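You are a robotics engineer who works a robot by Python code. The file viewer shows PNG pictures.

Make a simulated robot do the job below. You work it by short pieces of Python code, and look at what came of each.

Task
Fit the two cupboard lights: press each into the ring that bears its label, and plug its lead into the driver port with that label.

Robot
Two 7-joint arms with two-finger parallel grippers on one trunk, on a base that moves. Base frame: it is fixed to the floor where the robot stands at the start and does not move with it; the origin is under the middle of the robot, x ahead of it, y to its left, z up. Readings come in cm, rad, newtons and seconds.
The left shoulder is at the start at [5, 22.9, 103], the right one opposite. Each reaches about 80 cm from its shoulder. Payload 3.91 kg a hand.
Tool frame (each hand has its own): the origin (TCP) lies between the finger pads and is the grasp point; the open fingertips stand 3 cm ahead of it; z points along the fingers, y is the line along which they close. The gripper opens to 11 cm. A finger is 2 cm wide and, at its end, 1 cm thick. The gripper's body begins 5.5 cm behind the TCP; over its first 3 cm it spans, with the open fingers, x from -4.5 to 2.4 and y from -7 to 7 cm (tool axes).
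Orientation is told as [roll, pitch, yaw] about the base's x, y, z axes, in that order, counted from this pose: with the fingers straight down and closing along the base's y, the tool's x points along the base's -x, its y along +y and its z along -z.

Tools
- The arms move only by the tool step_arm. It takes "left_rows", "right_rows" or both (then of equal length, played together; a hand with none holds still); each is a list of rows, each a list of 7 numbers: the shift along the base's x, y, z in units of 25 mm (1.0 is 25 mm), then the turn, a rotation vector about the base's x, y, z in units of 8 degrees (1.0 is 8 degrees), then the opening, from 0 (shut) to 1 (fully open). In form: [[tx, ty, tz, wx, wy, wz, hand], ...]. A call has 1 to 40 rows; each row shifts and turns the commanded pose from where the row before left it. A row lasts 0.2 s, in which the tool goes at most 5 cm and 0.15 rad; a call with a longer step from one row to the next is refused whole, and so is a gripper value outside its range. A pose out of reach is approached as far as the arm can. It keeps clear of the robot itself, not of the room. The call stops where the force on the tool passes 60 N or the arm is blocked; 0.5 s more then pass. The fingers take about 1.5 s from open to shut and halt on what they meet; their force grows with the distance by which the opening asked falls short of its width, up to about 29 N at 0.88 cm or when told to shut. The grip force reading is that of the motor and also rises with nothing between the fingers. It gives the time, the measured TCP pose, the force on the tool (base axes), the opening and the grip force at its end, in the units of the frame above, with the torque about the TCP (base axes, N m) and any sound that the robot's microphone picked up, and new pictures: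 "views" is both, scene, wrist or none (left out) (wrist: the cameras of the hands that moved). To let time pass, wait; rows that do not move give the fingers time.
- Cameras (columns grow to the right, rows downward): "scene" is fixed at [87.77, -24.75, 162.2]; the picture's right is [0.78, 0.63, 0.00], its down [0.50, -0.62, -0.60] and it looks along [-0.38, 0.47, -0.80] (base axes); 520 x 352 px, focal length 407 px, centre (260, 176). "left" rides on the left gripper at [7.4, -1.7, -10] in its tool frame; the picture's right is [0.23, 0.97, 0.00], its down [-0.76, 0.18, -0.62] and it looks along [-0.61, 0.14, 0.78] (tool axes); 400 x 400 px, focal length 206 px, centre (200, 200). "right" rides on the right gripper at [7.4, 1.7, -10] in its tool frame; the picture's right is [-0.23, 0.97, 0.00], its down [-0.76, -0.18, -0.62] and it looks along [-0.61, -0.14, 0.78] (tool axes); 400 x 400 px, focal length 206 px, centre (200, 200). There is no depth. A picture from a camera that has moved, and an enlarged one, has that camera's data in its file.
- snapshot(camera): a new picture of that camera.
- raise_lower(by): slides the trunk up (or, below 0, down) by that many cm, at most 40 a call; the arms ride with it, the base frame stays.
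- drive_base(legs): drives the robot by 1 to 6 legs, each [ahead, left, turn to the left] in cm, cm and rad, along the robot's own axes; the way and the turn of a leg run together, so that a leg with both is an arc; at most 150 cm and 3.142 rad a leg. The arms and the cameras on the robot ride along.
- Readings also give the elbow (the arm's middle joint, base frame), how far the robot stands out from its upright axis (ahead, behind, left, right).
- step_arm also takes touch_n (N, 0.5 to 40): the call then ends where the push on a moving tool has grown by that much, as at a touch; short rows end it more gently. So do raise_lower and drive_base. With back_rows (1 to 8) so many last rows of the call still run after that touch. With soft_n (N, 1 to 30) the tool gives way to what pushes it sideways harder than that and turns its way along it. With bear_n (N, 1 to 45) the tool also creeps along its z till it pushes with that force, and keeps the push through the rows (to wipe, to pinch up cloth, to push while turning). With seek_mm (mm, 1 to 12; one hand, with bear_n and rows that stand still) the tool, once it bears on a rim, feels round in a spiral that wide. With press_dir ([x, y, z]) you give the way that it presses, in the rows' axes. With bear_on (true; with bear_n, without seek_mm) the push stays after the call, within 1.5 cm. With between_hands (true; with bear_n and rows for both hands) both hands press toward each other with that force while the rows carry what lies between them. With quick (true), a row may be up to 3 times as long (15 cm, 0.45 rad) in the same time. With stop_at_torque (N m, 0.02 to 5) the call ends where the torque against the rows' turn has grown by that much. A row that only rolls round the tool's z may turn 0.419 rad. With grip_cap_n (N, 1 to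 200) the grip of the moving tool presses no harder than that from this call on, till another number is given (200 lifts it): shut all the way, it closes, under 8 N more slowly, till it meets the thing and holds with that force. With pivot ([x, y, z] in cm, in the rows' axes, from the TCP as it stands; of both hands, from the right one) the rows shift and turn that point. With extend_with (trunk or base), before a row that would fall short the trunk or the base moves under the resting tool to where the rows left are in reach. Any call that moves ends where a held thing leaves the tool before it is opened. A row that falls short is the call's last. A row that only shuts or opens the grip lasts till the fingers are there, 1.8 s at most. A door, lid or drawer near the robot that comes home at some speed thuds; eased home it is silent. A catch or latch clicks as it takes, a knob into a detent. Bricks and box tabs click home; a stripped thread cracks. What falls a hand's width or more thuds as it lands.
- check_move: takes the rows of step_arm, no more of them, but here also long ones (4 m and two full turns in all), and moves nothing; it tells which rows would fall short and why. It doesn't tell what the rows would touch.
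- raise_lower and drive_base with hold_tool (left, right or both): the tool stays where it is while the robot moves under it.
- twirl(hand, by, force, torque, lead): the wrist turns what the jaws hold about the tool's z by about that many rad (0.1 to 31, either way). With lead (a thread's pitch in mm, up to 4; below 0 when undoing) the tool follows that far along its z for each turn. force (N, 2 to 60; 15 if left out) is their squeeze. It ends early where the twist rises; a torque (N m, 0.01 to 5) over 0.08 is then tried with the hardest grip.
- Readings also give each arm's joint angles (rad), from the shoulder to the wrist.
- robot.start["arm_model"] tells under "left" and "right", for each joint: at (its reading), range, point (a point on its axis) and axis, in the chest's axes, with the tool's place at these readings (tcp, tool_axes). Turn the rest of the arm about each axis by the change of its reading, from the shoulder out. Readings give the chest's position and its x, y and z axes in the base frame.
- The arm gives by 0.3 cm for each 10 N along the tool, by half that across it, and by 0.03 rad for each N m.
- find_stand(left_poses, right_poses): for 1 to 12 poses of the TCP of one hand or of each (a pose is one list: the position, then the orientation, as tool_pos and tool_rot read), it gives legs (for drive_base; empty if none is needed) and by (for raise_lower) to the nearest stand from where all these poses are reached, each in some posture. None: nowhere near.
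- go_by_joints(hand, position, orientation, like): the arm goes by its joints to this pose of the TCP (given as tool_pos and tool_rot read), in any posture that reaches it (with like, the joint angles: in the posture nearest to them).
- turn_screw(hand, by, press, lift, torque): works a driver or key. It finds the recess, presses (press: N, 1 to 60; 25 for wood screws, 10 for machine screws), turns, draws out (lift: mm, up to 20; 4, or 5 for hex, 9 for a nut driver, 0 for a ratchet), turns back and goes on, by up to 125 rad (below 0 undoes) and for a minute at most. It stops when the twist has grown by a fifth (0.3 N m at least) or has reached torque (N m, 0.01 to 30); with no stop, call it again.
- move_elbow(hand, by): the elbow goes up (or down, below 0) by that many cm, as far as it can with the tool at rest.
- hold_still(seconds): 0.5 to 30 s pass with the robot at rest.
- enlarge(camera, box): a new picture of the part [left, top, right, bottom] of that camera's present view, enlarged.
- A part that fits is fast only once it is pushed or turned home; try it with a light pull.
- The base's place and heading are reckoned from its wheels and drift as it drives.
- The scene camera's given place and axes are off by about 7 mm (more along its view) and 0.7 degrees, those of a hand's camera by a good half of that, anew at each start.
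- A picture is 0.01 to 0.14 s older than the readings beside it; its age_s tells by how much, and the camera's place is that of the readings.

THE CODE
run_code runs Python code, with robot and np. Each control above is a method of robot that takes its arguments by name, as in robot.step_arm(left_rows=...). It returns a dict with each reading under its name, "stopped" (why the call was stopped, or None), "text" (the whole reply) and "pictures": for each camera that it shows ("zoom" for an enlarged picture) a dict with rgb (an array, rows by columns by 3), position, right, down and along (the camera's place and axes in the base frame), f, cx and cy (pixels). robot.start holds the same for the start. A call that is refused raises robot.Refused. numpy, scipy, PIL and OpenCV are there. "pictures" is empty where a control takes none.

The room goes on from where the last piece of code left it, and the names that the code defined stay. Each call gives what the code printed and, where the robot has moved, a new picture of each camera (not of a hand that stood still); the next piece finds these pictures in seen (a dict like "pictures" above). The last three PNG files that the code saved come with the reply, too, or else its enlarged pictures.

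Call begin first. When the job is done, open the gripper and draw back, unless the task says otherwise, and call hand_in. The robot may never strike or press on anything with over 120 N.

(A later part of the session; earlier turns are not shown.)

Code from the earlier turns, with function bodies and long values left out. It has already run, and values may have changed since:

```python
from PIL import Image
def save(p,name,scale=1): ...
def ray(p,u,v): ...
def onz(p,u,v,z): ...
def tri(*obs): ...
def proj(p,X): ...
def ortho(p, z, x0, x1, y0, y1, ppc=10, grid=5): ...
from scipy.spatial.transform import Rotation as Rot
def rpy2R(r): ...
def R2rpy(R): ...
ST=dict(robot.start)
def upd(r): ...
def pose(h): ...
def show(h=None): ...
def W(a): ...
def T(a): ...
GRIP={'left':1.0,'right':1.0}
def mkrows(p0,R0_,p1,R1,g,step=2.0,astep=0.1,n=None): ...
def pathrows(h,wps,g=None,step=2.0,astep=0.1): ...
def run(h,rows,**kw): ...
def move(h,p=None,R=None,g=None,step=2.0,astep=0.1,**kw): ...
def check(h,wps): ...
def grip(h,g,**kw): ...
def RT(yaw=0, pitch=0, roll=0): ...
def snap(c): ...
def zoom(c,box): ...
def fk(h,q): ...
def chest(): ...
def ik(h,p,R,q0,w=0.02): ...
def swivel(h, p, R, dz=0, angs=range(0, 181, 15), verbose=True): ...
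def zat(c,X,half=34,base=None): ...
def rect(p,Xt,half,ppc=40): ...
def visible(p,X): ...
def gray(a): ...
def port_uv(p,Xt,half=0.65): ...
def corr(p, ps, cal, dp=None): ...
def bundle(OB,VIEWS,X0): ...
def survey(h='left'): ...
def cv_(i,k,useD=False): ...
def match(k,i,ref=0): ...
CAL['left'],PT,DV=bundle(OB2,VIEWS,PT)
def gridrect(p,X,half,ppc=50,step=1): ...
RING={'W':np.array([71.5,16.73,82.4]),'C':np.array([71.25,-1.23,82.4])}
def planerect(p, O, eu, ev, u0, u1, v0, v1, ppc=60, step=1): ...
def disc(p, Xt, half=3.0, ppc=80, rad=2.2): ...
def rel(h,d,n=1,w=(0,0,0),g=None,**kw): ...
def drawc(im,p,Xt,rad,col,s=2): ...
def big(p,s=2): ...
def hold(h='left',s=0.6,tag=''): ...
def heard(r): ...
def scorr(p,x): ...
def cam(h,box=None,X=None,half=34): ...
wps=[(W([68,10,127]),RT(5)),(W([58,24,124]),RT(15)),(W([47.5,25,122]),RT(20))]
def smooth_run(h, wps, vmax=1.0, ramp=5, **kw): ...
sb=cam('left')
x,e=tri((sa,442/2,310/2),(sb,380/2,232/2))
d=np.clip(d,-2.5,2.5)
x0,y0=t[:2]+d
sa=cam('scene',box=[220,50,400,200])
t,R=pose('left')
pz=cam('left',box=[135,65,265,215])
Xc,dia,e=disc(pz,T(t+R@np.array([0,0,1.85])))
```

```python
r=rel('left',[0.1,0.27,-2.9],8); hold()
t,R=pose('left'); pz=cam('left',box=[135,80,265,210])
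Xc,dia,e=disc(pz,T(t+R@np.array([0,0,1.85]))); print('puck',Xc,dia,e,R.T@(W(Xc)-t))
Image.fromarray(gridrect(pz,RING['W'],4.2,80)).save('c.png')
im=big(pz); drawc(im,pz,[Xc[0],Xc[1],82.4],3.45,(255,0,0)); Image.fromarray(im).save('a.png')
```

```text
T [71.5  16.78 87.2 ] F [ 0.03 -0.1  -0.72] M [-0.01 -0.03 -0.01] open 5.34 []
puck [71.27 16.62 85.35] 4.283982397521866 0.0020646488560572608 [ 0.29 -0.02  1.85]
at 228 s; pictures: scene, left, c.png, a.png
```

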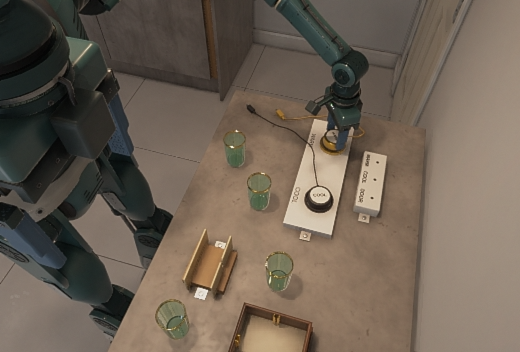

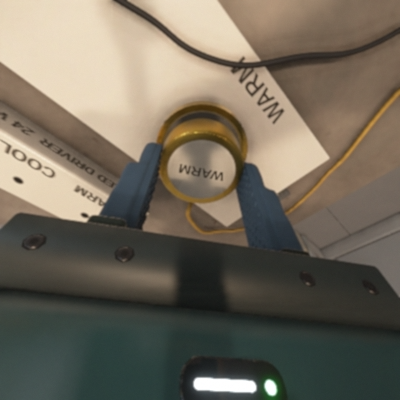

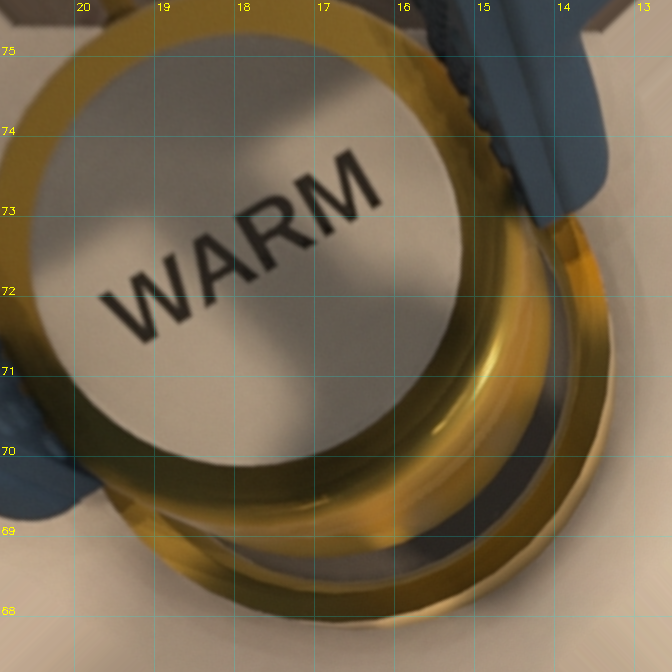

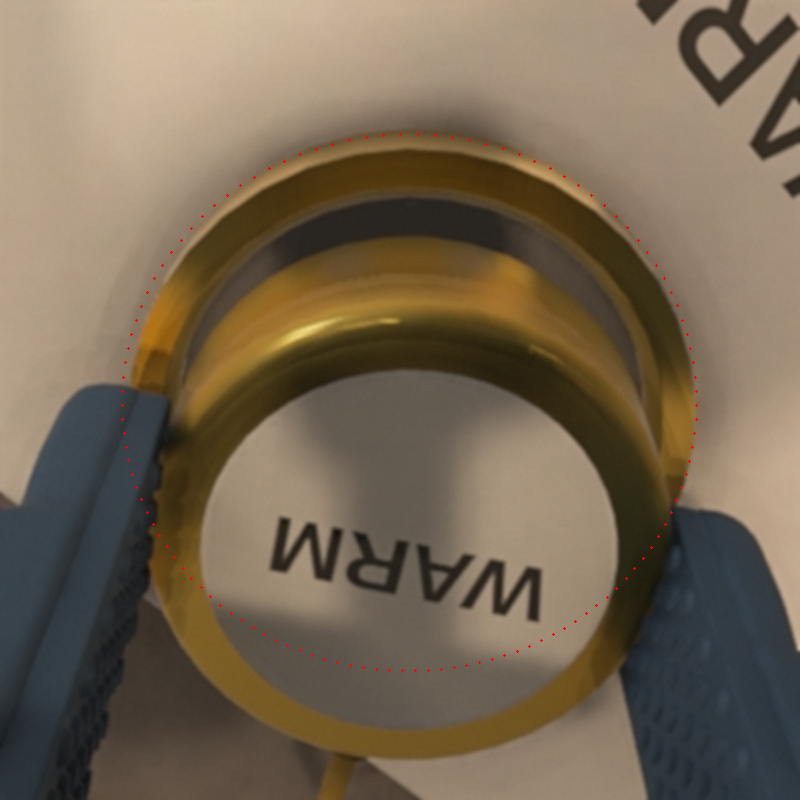

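```python
r=rel('left',[0.0,0.04,-1.7],20,touch_n=10); heard(r); print(T(pose('left')[0]),ST['left_force']); r=hold(tag='touch'); heard(r)
save(cam('left',box=[135,85,265,215]),'a.png',2)
```

```text
STOP stopped in row 16 (left hand): the force on the tool changed by as much as was asked; the commanded pose now lies on the row's line, as far along as the tool got
[71.37 16.78 86.37] [-1.7, -2.0, 3.4]
touch T [71.37 16.78 86.37] F [-2.48 -1.76  2.77] M [-0.04  0.06  0.  ] open 5.34 []
at 232 s; pictures: scene, left, a.png
```

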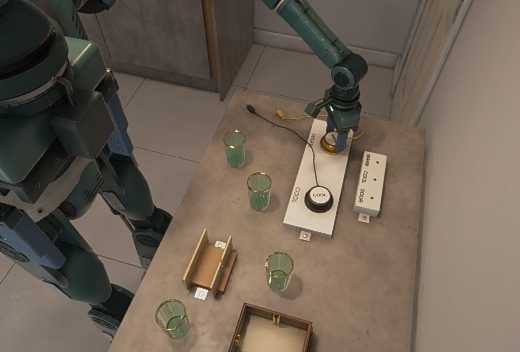

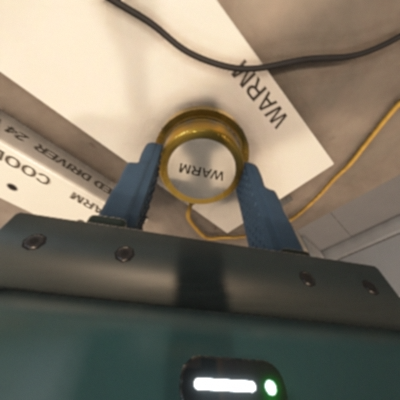

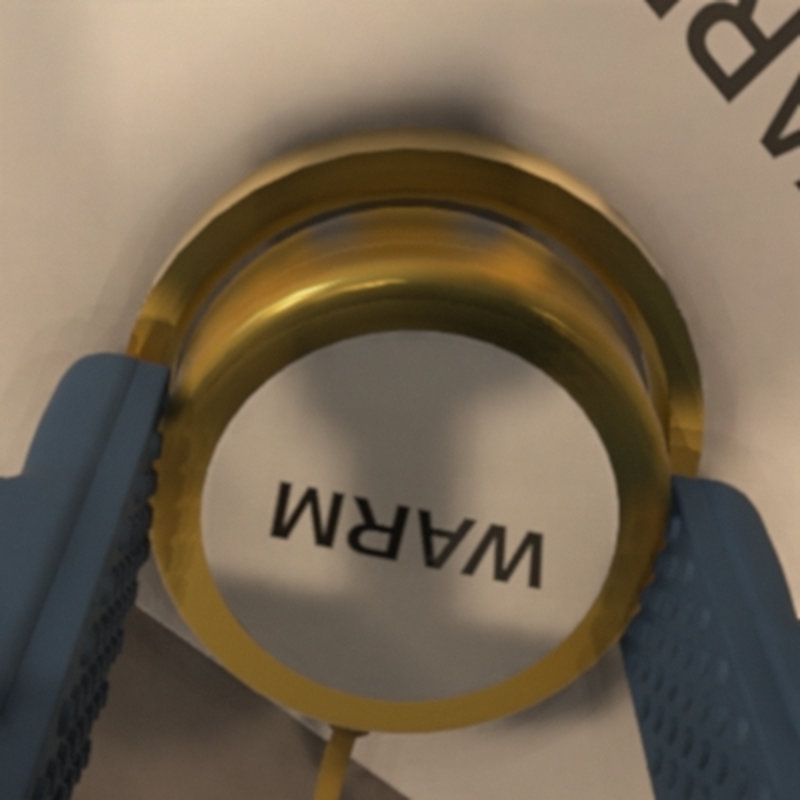

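```python
r=rel('left',[-0.09,-0.06,0],1); heard(r); r=hold(); heard(r)
r=upd(robot.step_arm(left_rows=[[0,0,0,0,0,0,0.0]]*10,bear_n=18,seek_mm=3)); heard(r); print(r['stopped']); r=hold(); heard(r)
save(cam('left',box=[135,85,265,215]),'a.png',2)
save(cam('scene',box=[305,110,365,170]),'c.png',2)
```

```text
T [71.35 16.78 86.36] F [-0.07 -1.74  1.85] M [-0.07  0.01 -0.02] open 5.34 []
    the left tool went since the first touch: [0.03, -0.02, -0.1]
    heard: snap
stopped in row 10 (left hand): it sank and bears again, or is held from two sides; the commanded pose is now the measured one
 T [71.44 16.76 86.33] F [-2.11 -1.66  2.95] M [-0.08  0.04 -0.01] open 5.31 []
at 237 s; pictures: scene, a.png, c.png
```

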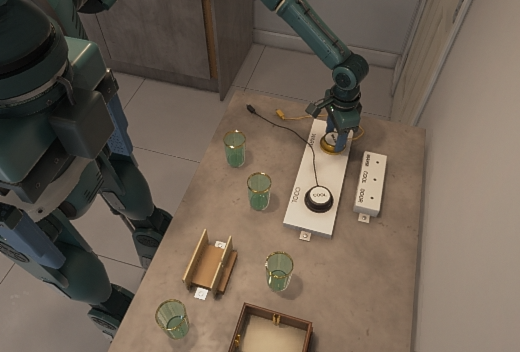

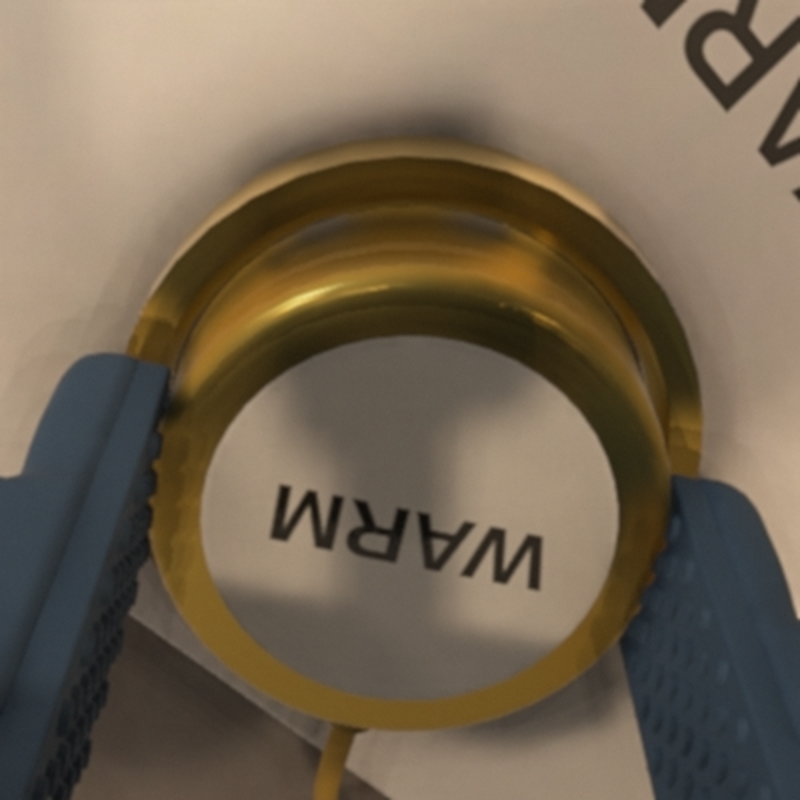

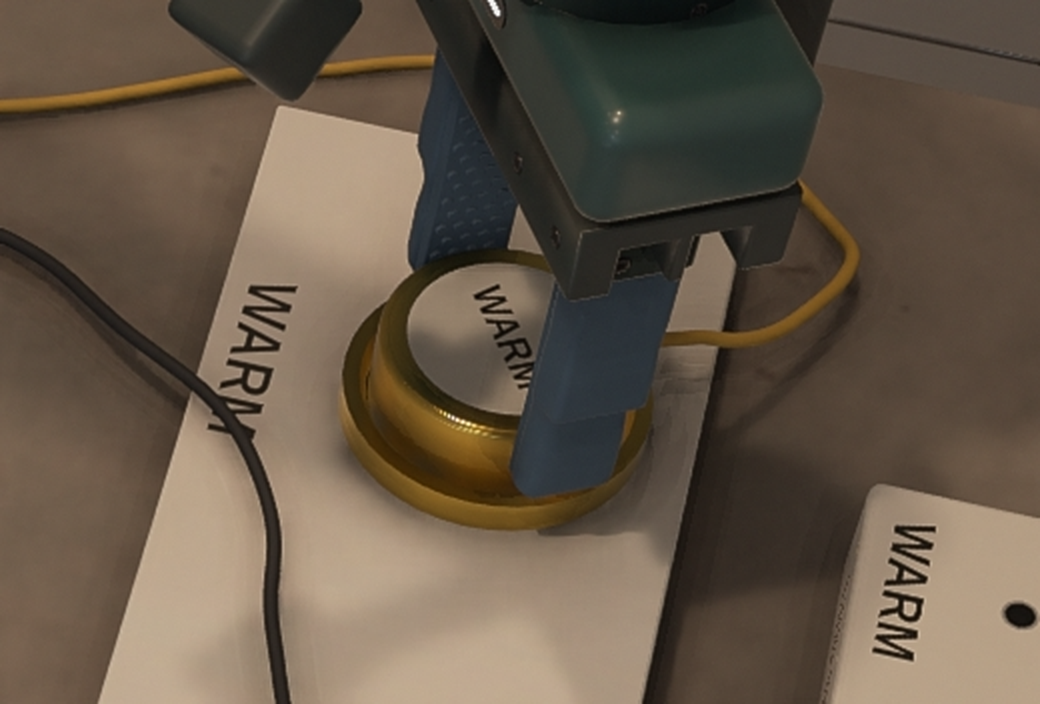

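```python
r=rel('left',[-0.05,-0.04,-0.55],4); heard(r); r=hold(tag='press'); heard(r)
r=rel('left',[0,0,0.42],3); heard(r); r=hold(tag='ease'); heard(r)
r=grip('left',0.66); heard(r); r=hold(tag='open'); heard(r)
r=rel('left',[0,0,11],10); heard(r); hold(tag='up')
pz=cam('left',X=[71.45,16.75,84.4],half=55); print(disc(pz,[71.45,16.75,84.4]))
save(pz,'a.png',2)
r=upd(robot.raise_lower(by=-1)); 
r=run('left',pathrows('left',[(W([62,22,102]),RT(0)),(W([55,24,98]),RT(-40))])); hold()
C1=cam('left'); Image.fromarray(gridrect(C1,[54,22,80.4],14,28,2)).save('b.png')
save(cam('scene',box=[220,60,420,230]),'c.png',2)
```

```text
press T [71.44 16.76 86.33] F [-6.76 -0.88 17.08] M [-0.09  0.2  -0.07] open 5.31 []
ease T [71.44 16.76 86.33] F [-4.29  0.14  6.54] M [-0.09  0.09 -0.06] open 5.31 []
open T [71.42 16.77 86.34] F [0.02 0.03 0.25] M [-0.01  0.03  0.  ] open 7.26 []
up T [71.31 16.9  96.9 ] F [-0.06  0.07 -0.25] M [-0.01  0.01  0.  ] open 7.26 []
(array([71.26, 16.69, 84.4 ]), np.float64(4.379818199449309), 0.0011788642774410718)
 T [54.89 23.77 97.97] F [-0.04 -0.18 -0.27] M [-0.02  0.03 -0.01] open 7.26 []
at 249 s; pictures: scene, right, left, a.png, b.png, c.png
```

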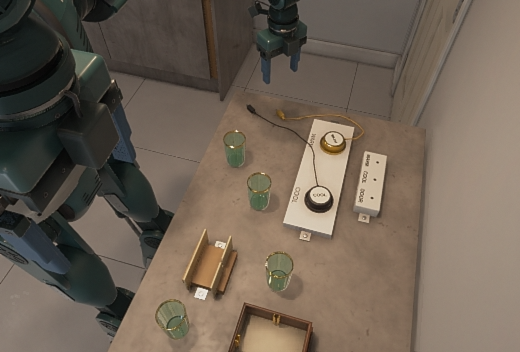

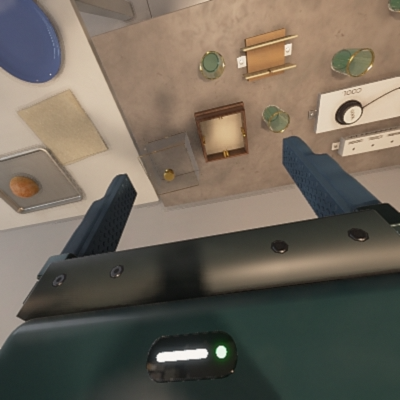

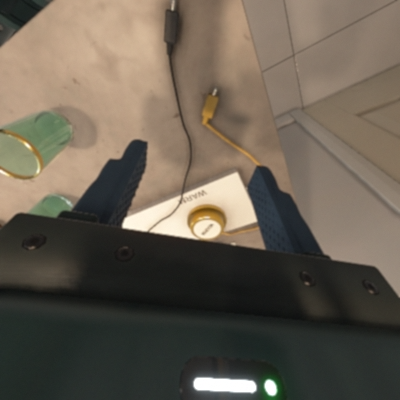

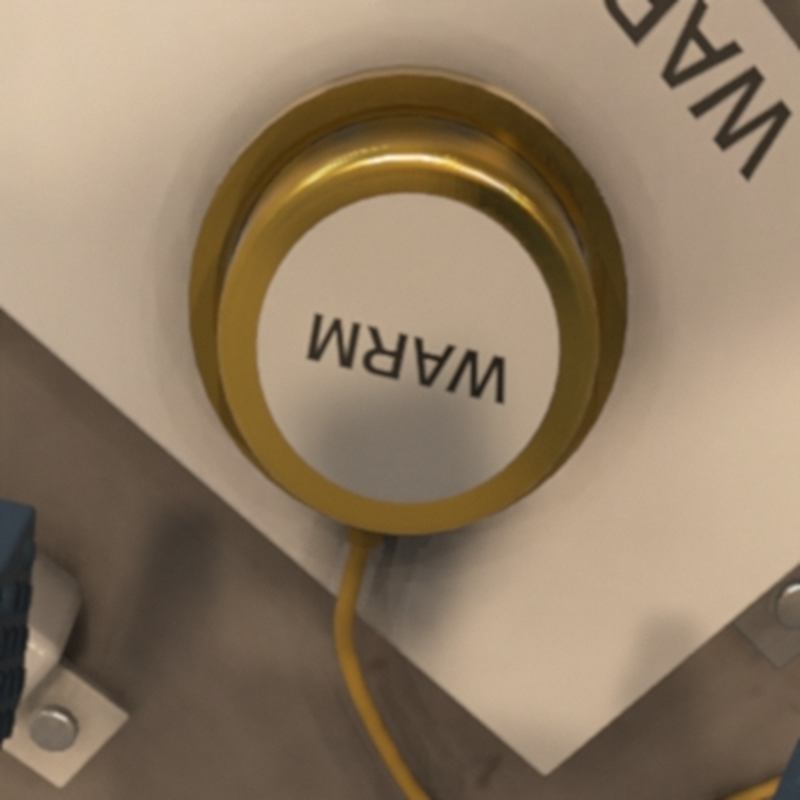

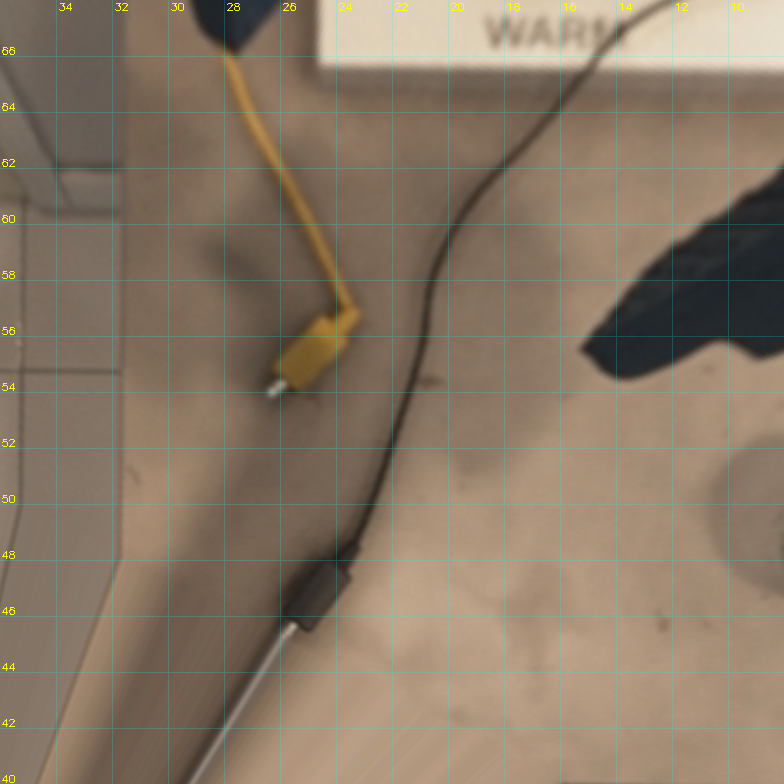

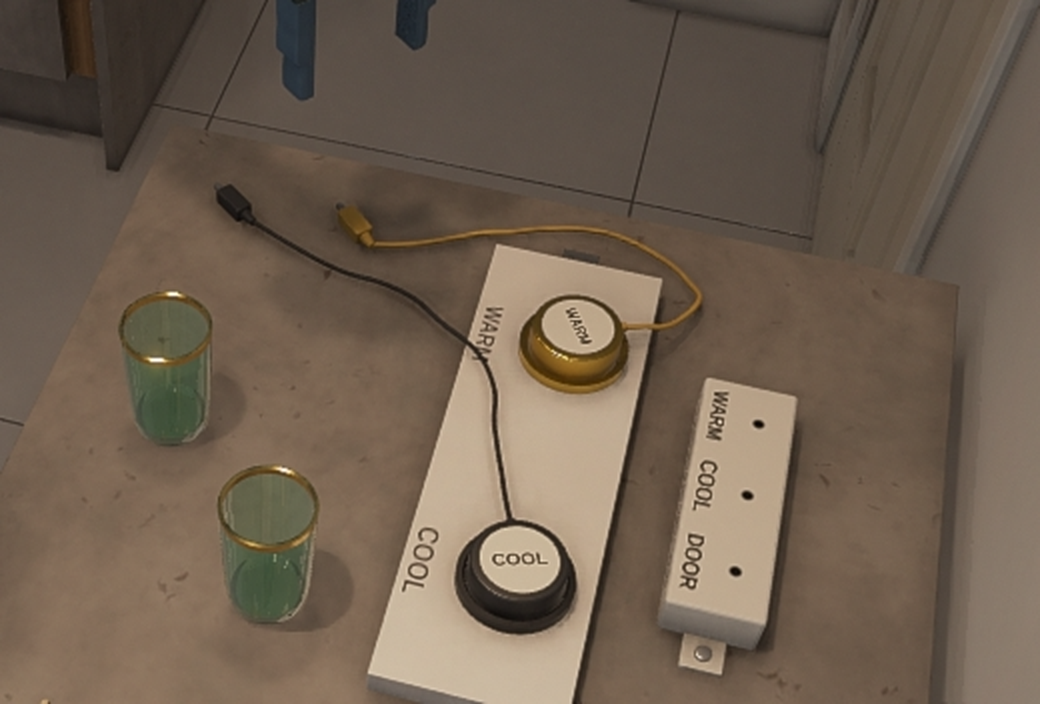

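```python
r=move('left',W([55,24,108]),RT(-40))
r=upd(robot.raise_lower(by=-11)); hold(); print(ST['chest position'])
r=move('left',W([56,23.5,91]),RT(-44),g=0.5); hold(); show('left')
C2=cam('left',X=[55.3,24.9,80.6],half=36); Image.fromarray(gridrect(C2,[55.3,24.9,81.2],3,130,0.5)).save('a.png')
Image.fromarray(gridrect(C2,[55.3,24.9,80.6],3,130,0.5)).save('b.png')
for pt in (-45,-42): swivel('left',W([55.3,24.9,83]),RT(-44,pt),angs=range(45,91,15))
```

```text
T [55.27 24.19 96.99] F [ 0.06 -0.13 -0.05] M [0.   0.01 0.01] open 7.26 []
[22.6, -8.37, 115.49]
 T [55.78 23.53 91.03] F [-0.24 -0.16  0.22] M [-0.02 -0.    0.  ] open 5.57 []
left pos [42.6  43.01 91.03] rot [  0.   -0.2 -21.3] F [0.2, 0.2, -0.5] M [-0.02, -0.01, 0.0] open 5.57 gf 0.1 elb [13.1, 45.01, 115.55] q [ 1.67  1.42 -1.85  1.95  1.52 -1.38 -0.23]
stopped: None t 255.0
d=47.3 45(z118):N-0.02 | 60(z115):N-0.31 | 75(z110):N-0.13
d=46.6 45(z119):N-0.0 | 60(z115):N-0.31 | 75(z111):N-0.17
at 255 s; pictures: scene, right, left, a.png, b.png
```

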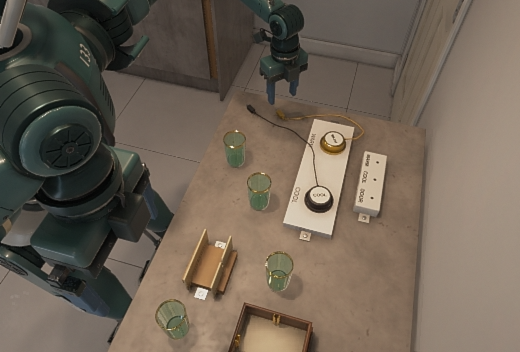

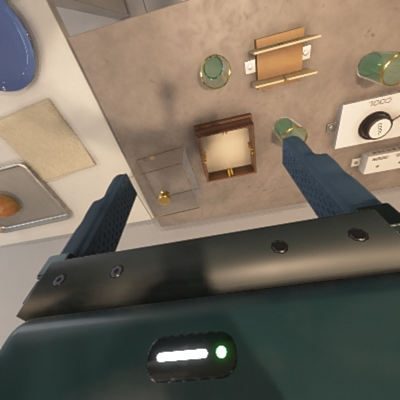

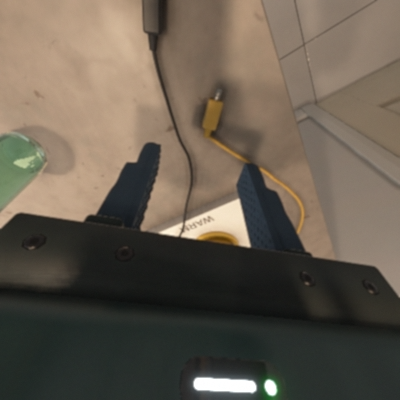

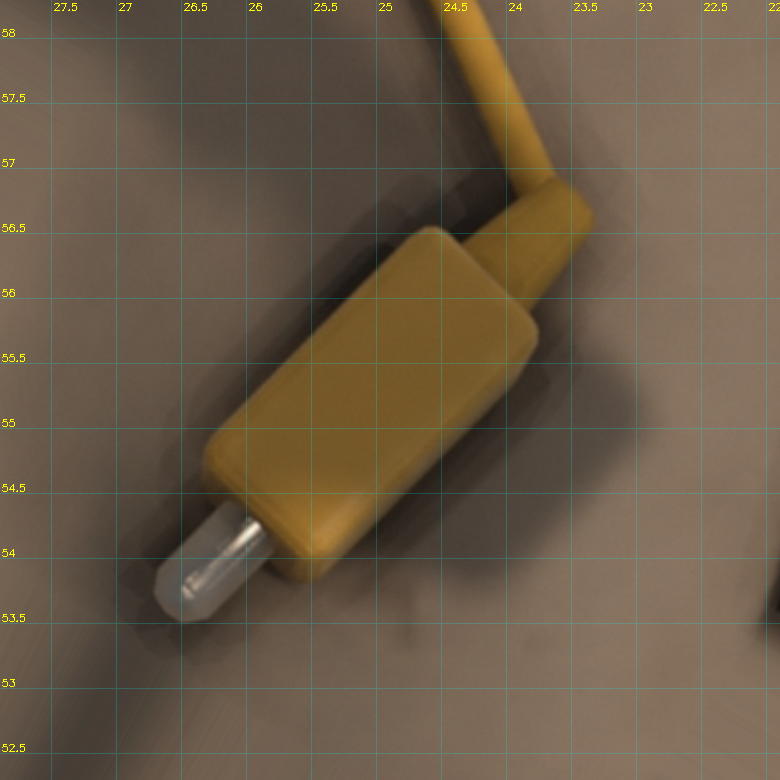

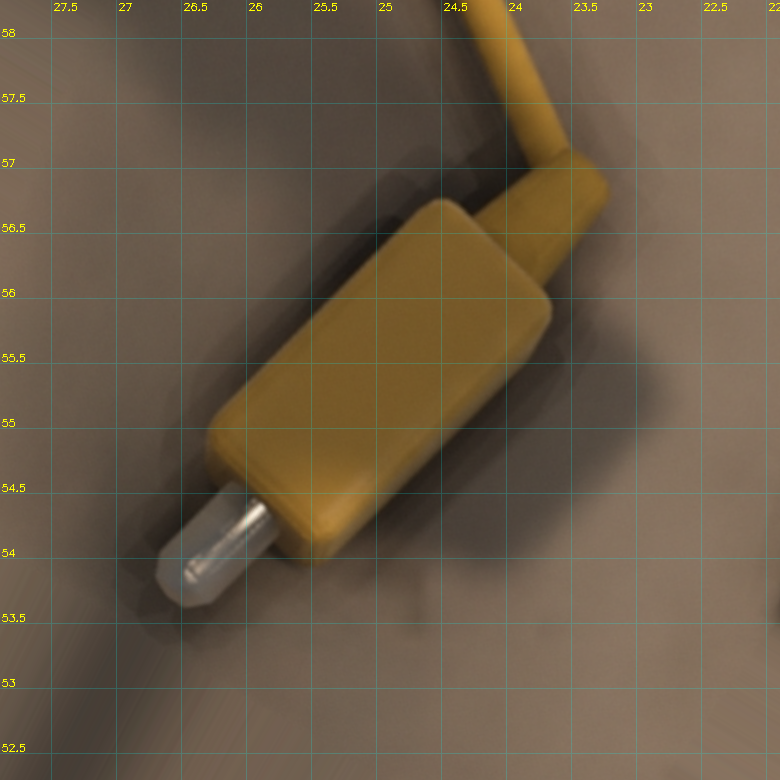

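```python
def plug_tcp(cx,cy,yaw,pitch,h=0.1,back=0.55):
    R=RT(yaw,pitch); tdir=W([-np.cos(np.radians(yaw)),-np.sin(np.radians(yaw)),0])
    apex=W([cx,cy,80+h])-back*tdir
    return apex-3*R[:,2]+R[:,0],R
p,R=plug_tcp(55.31,25.01,-45.6,-44,h=2.5); print(T(p))
check('left',[(p+[0,0,4],R),(p,R),(p-[0,0,2.5],R)])
r=move('left',p+[0,0,4],R,g=0.3,step=1.5,astep=0.07)
r=move('left',p,R,step=0.8,touch_n=5); hold(); show('left')
C2=cam('left',X=[55.3,24.9,80.6],half=50); save(C2,'b.png',2); Image.fromarray(gridrect(C2,[55.3,24.9,81.2],3,130,0.5)).save('a.png')
save(cam('scene',box=[240,50,380,170]),'c.png',2)
```

```text
[56.65 23.64 85.35]
5 every row is in reach
 T [56.73 23.51 85.39] F [ 0.11  0.08 -0.08] M [ 0.04 -0.04 -0.01] open 3.38 []
left pos [43.49 43.35 85.39] rot [ -0.2  43.6 -23.3] F [-0.1, 0.2, -0.4] M [0.05, -0.02, -0.01] open 3.38 gf 0.0 elb [29.22, 43.48, 113.45] q [ 1.49  0.87 -2.    1.51  1.45 -1.83 -0.12]
stopped: None t 260.5
at 260 s; pictures: scene, left, b.png, a.png, c.png
```

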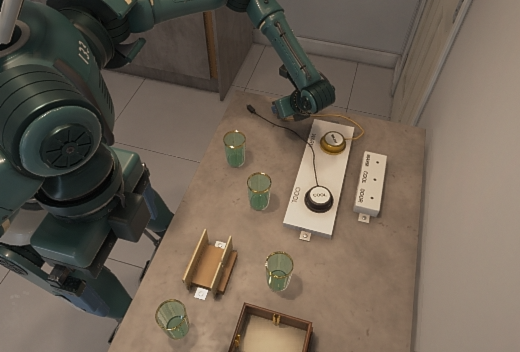

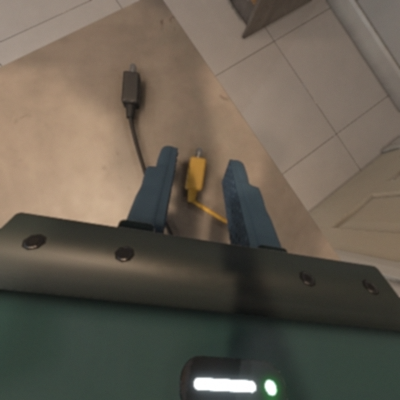

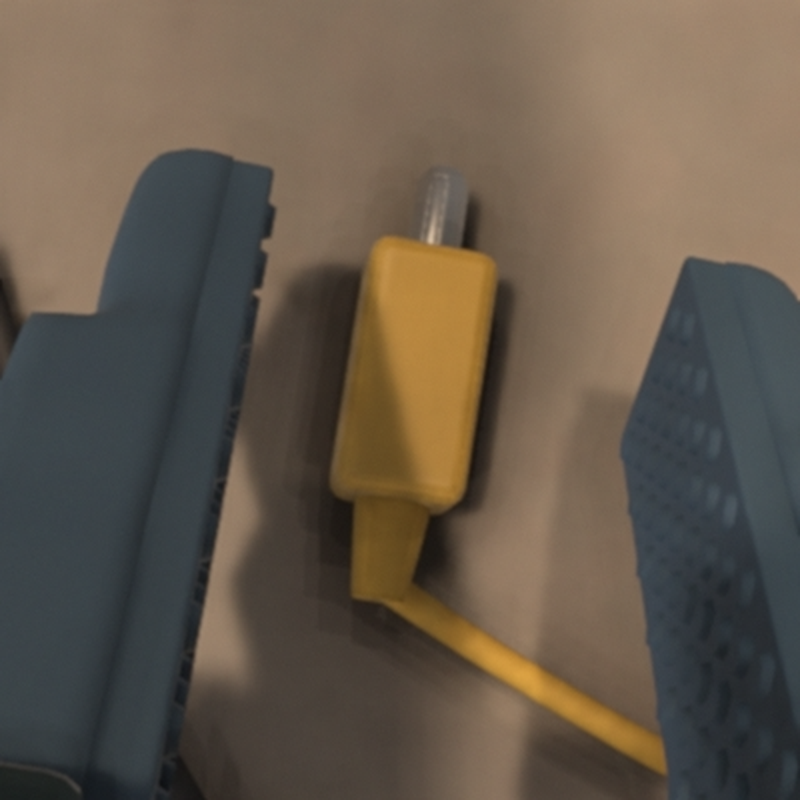

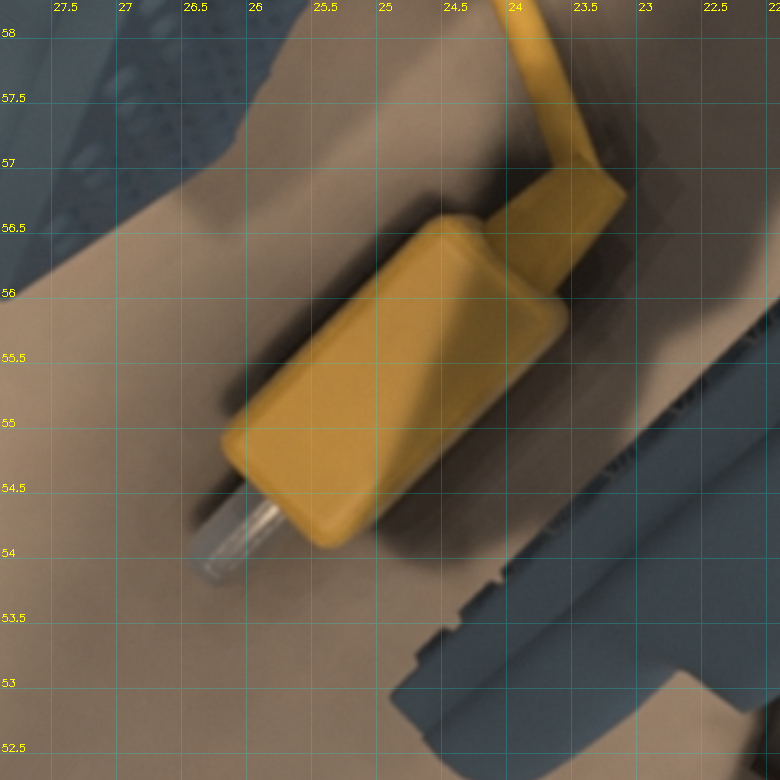

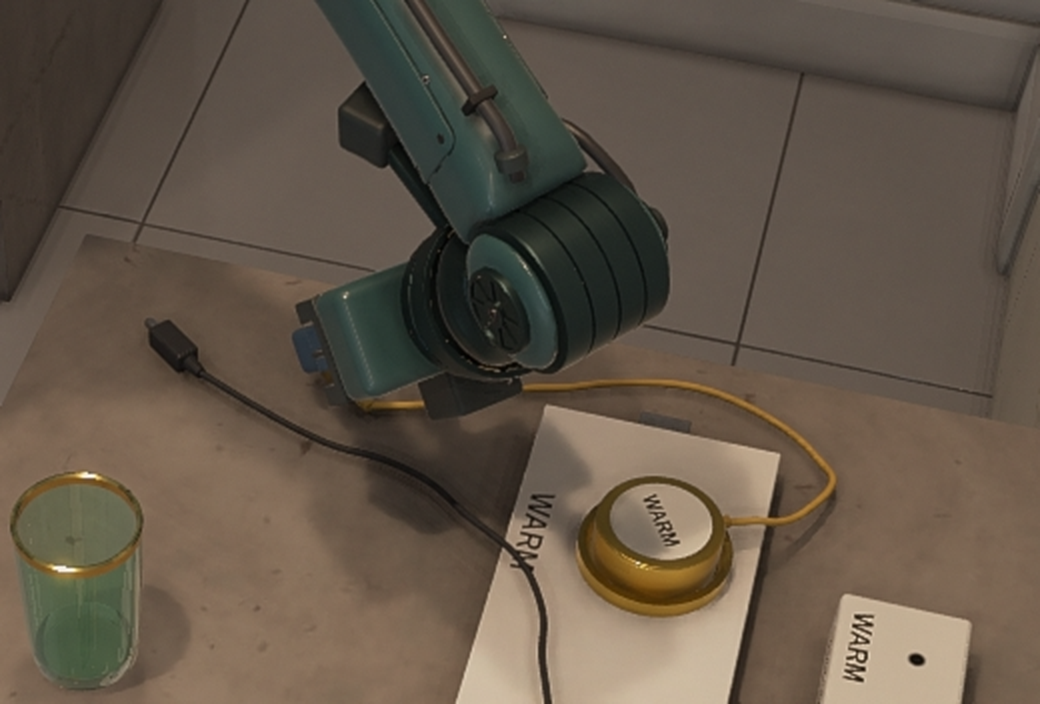

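```python
p,R=plug_tcp(55.37,24.88,-45.6,-44,h=0.7)
r=move('left',p,R,step=0.5,touch_n=4); hold()
r=rel('left',[0,0,-1.2],15,touch_n=2.5); r=hold(tag='touch'); t,R=pose('left'); print('apex',T(t+3*R[:,2]-R[:,0]))
r=rel('left',[0,0,0.12],1); hold(); t,R=pose('left'); print('apex',T(t+3*R[:,2]-R[:,0]))
C2=cam('left',X=[55.3,24.9,80.6],half=50); save(C2,'b.png',2); Image.fromarray(gridrect(C2,[55.3,24.9,81.2],3,130,0.5)).save('a.png')
```

```text
T [56.51 23.58 83.55] F [-0.16  0.23 -0.43] M [-0.04 -0.   -0.01] open 3.38 []
STOP stopped in row 11 (left hand): the force on the tool changed by as much as was asked; the commanded pose now lies on the row's line, as far along as the tool got
touch T [56.83 23.53 82.93] F [-0.01 -0.1   0.23] M [ 0.03 -0.02  0.02] open 3.38 []
apex [55.88 24.51 80.08]
 T [56.84 23.52 82.96] F [ 0.28 -0.4  -0.03] M [-0.01  0.    0.  ] open 3.38 []
apex [55.89 24.51 80.11]
at 267 s; pictures: scene, left, b.png, a.png
```

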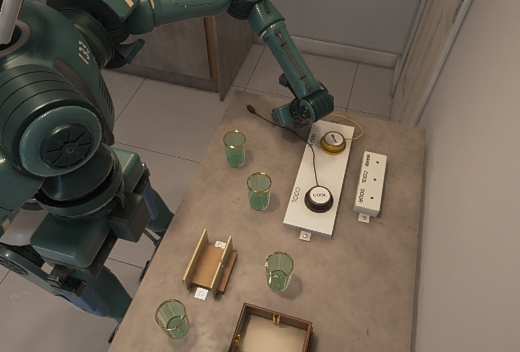

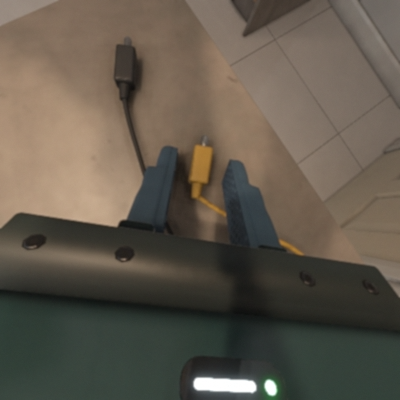

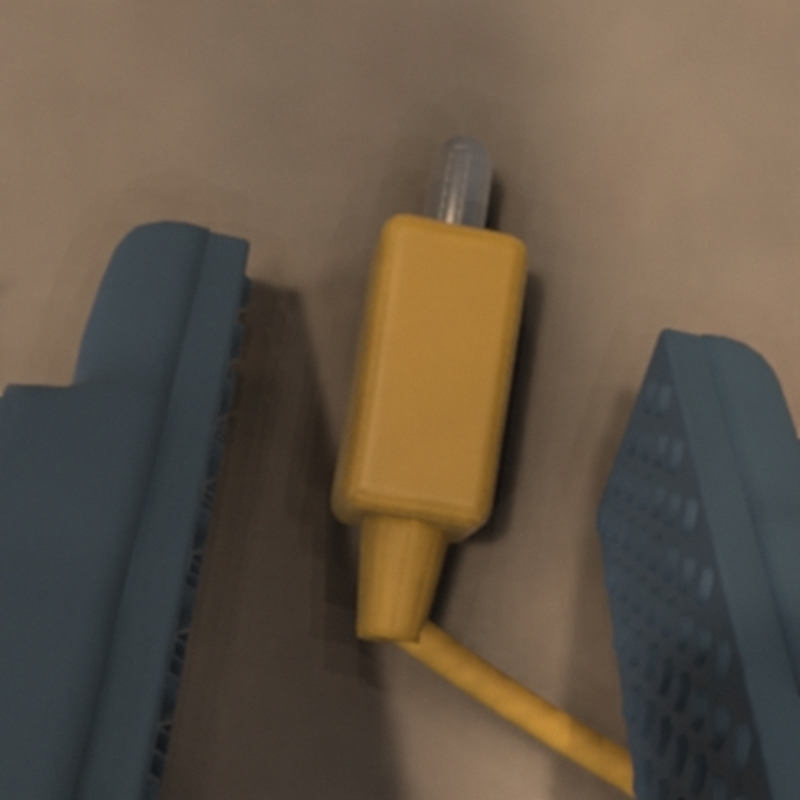

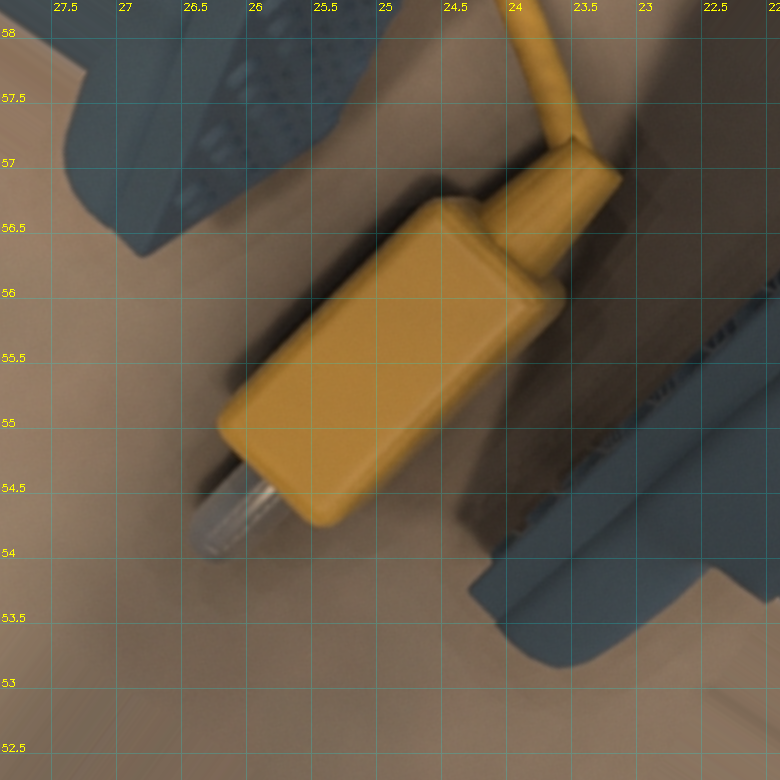

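```python
r=grip('left',0.16); r=grip('left',0.0); hold(); t,R=pose('left')
G1=cam('left',box=[165,120,240,195]); save(G1,'a.png',2); Image.fromarray(gridrect(G1,[55.3,24.9,81.2],3,130,0.5)).save('b.png')
GP=(t,R); print(T(t),np.degrees(ST['left_tool_rot']))
r=rel('left',[0,0,4],8); hold()
G2=cam('left',box=[165,120,240,195]); save(G2,'c.png',2)
```

```text
T [56.84 23.52 82.96] F [ 0.33 -0.09  0.2 ] M [0.   0.01 0.02] open 1.17 []
[56.84 23.52 82.96] [  0.23  44.12 -23.09]
 T [56.69 23.66 86.85] F [-0.15  0.28 -0.2 ] M [ 0.02  0.   -0.01] open 1.17 []
at 271 s; pictures: scene, left, a.png, b.png, c.png
```

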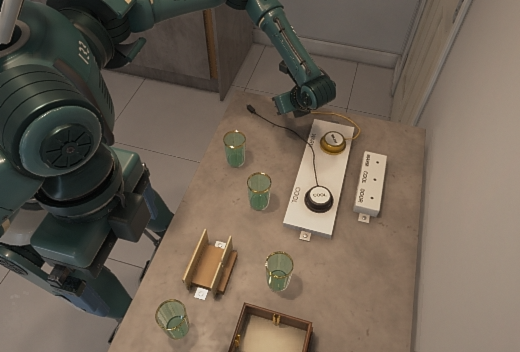

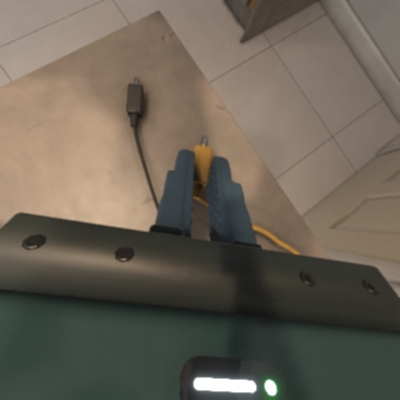

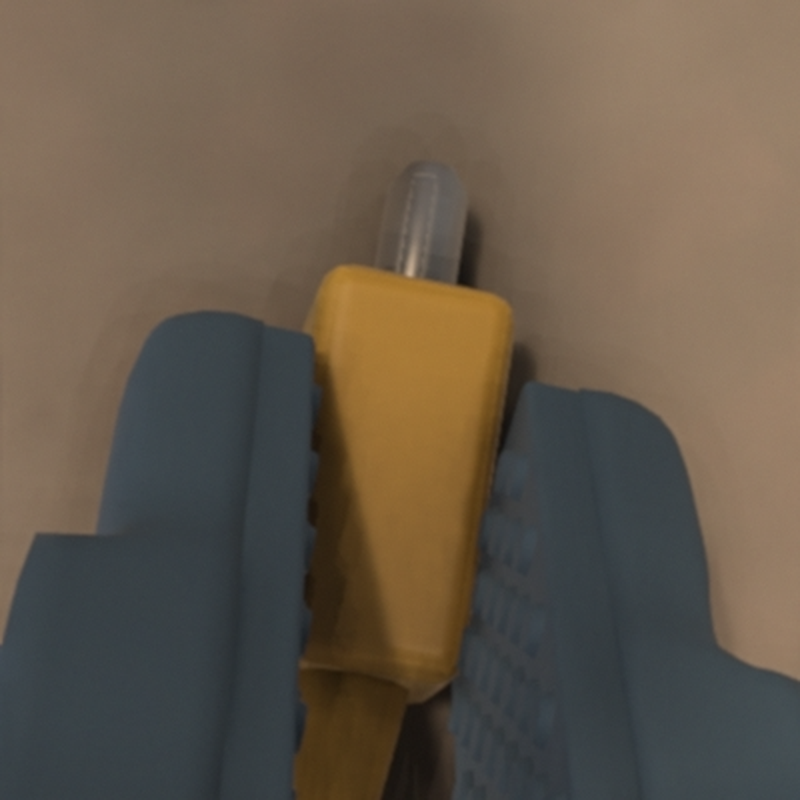

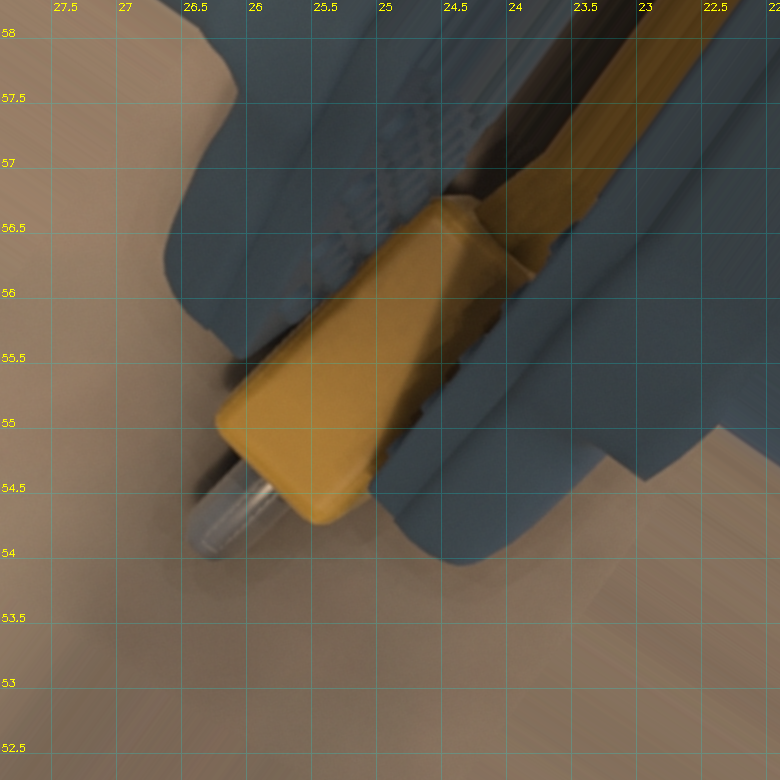

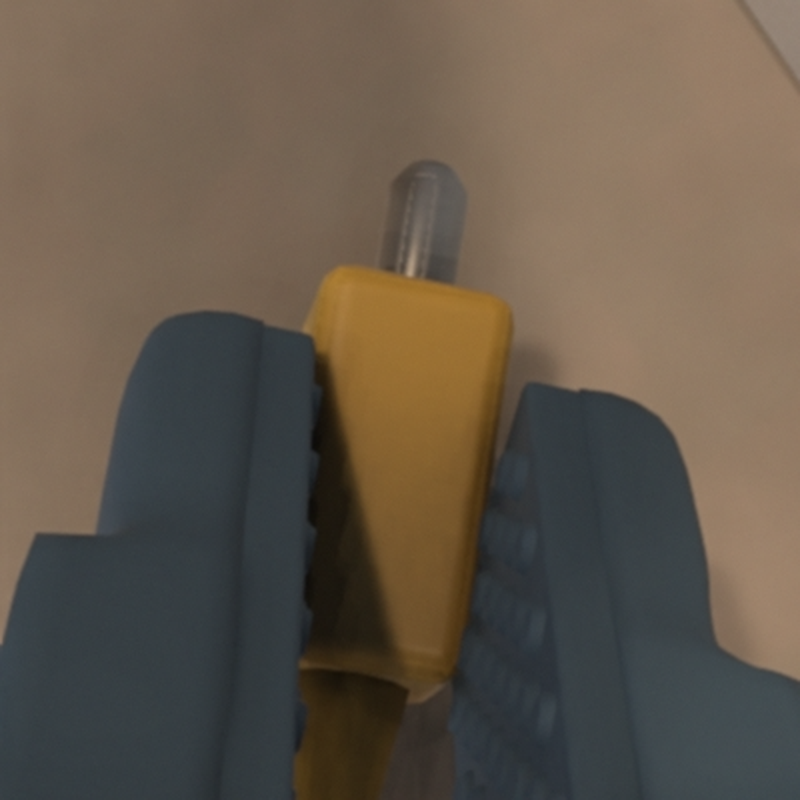

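```python
t,R=GP
TIP=R.T@(W([53.955,26.54,80.6])-t); AX=R.T@W([-0.70,0.714,0]); print(TIP,AX,np.degrees(np.arctan2(AX[0],AX[2])))
TIP[1]=0.0
def ins_pose(port,h,yaw=0,pitch=45.9):
    R=RT(yaw,pitch); return W(np.array(port)+[0,0,h])-R@TIP,R
pI,RI=ins_pose(PT['pW'],4.0); print(T(pI))
wps=[(W([58,24,95]),RT(-40,-30)),(W([68,26,99]),RT(-20,5)),(W([81,24,98]),RT(0,40)),(pI+[0,0,3],RI),(pI,RI)]
check('left',wps)
r=smooth_run('left',wps[:3],vmax=1.3,ramp=3); hold(); show('left')
save(cam('scene',box=[260,60,440,220]),'c.png',2)
```

```text
[1.35 0.04 4.6 ] [ 0.72 -0.    0.7 ] 45.88225753987492
[80.68 13.06 91.25]
12 every row is in reach
 T [81.02 24.   98.03] F [ 0.08 -0.24 -0.33] M [ 0.02  0.04 -0.03] open 1.17 []
left pos [65.76 53.06 98.03] rot [ -0.3 -40.   22. ] F [-0.1, -0.3, 0.1] M [0.0, 0.04, -0.03] open 1.17 gf 28.7 elb [24.65, 45.21, 115.69] q [ 1.54  1.04 -1.64  1.39  1.28 -0.83  0.46]
stopped: None t 277.3
at 277 s; pictures: scene, left, c.png
```

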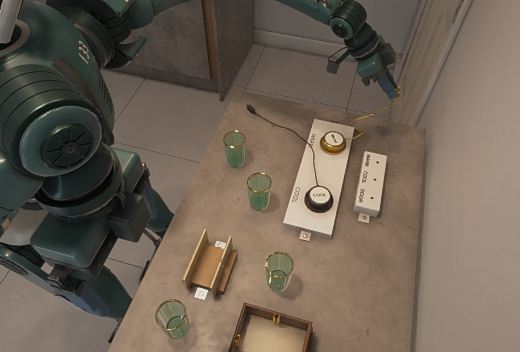

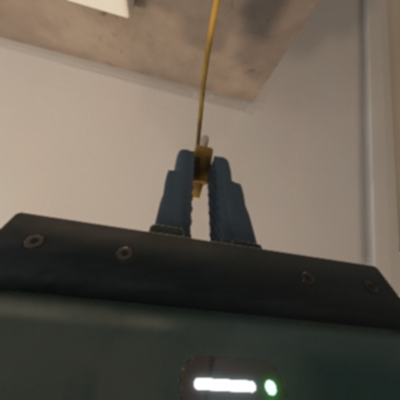

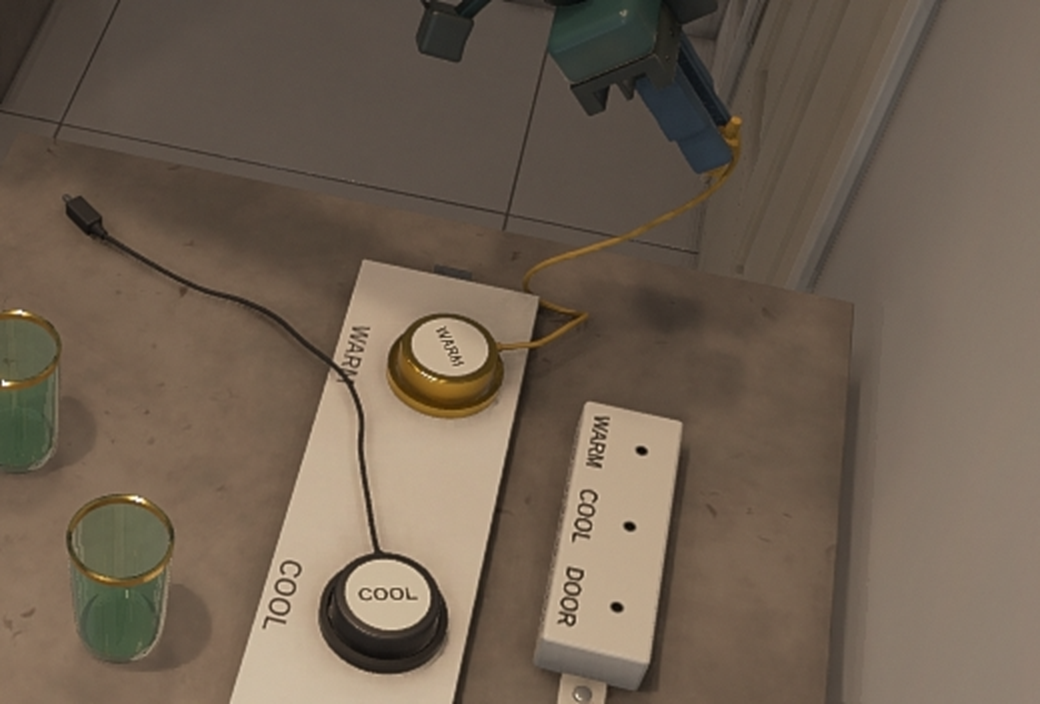

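```python
save(cam('left',box=[150,100,260,210]),'a.png',2)
save(cam('scene',box=[370,65,420,125]),'b.png',2)
```

```text
at 277 s; pictures: a.png, b.png
```

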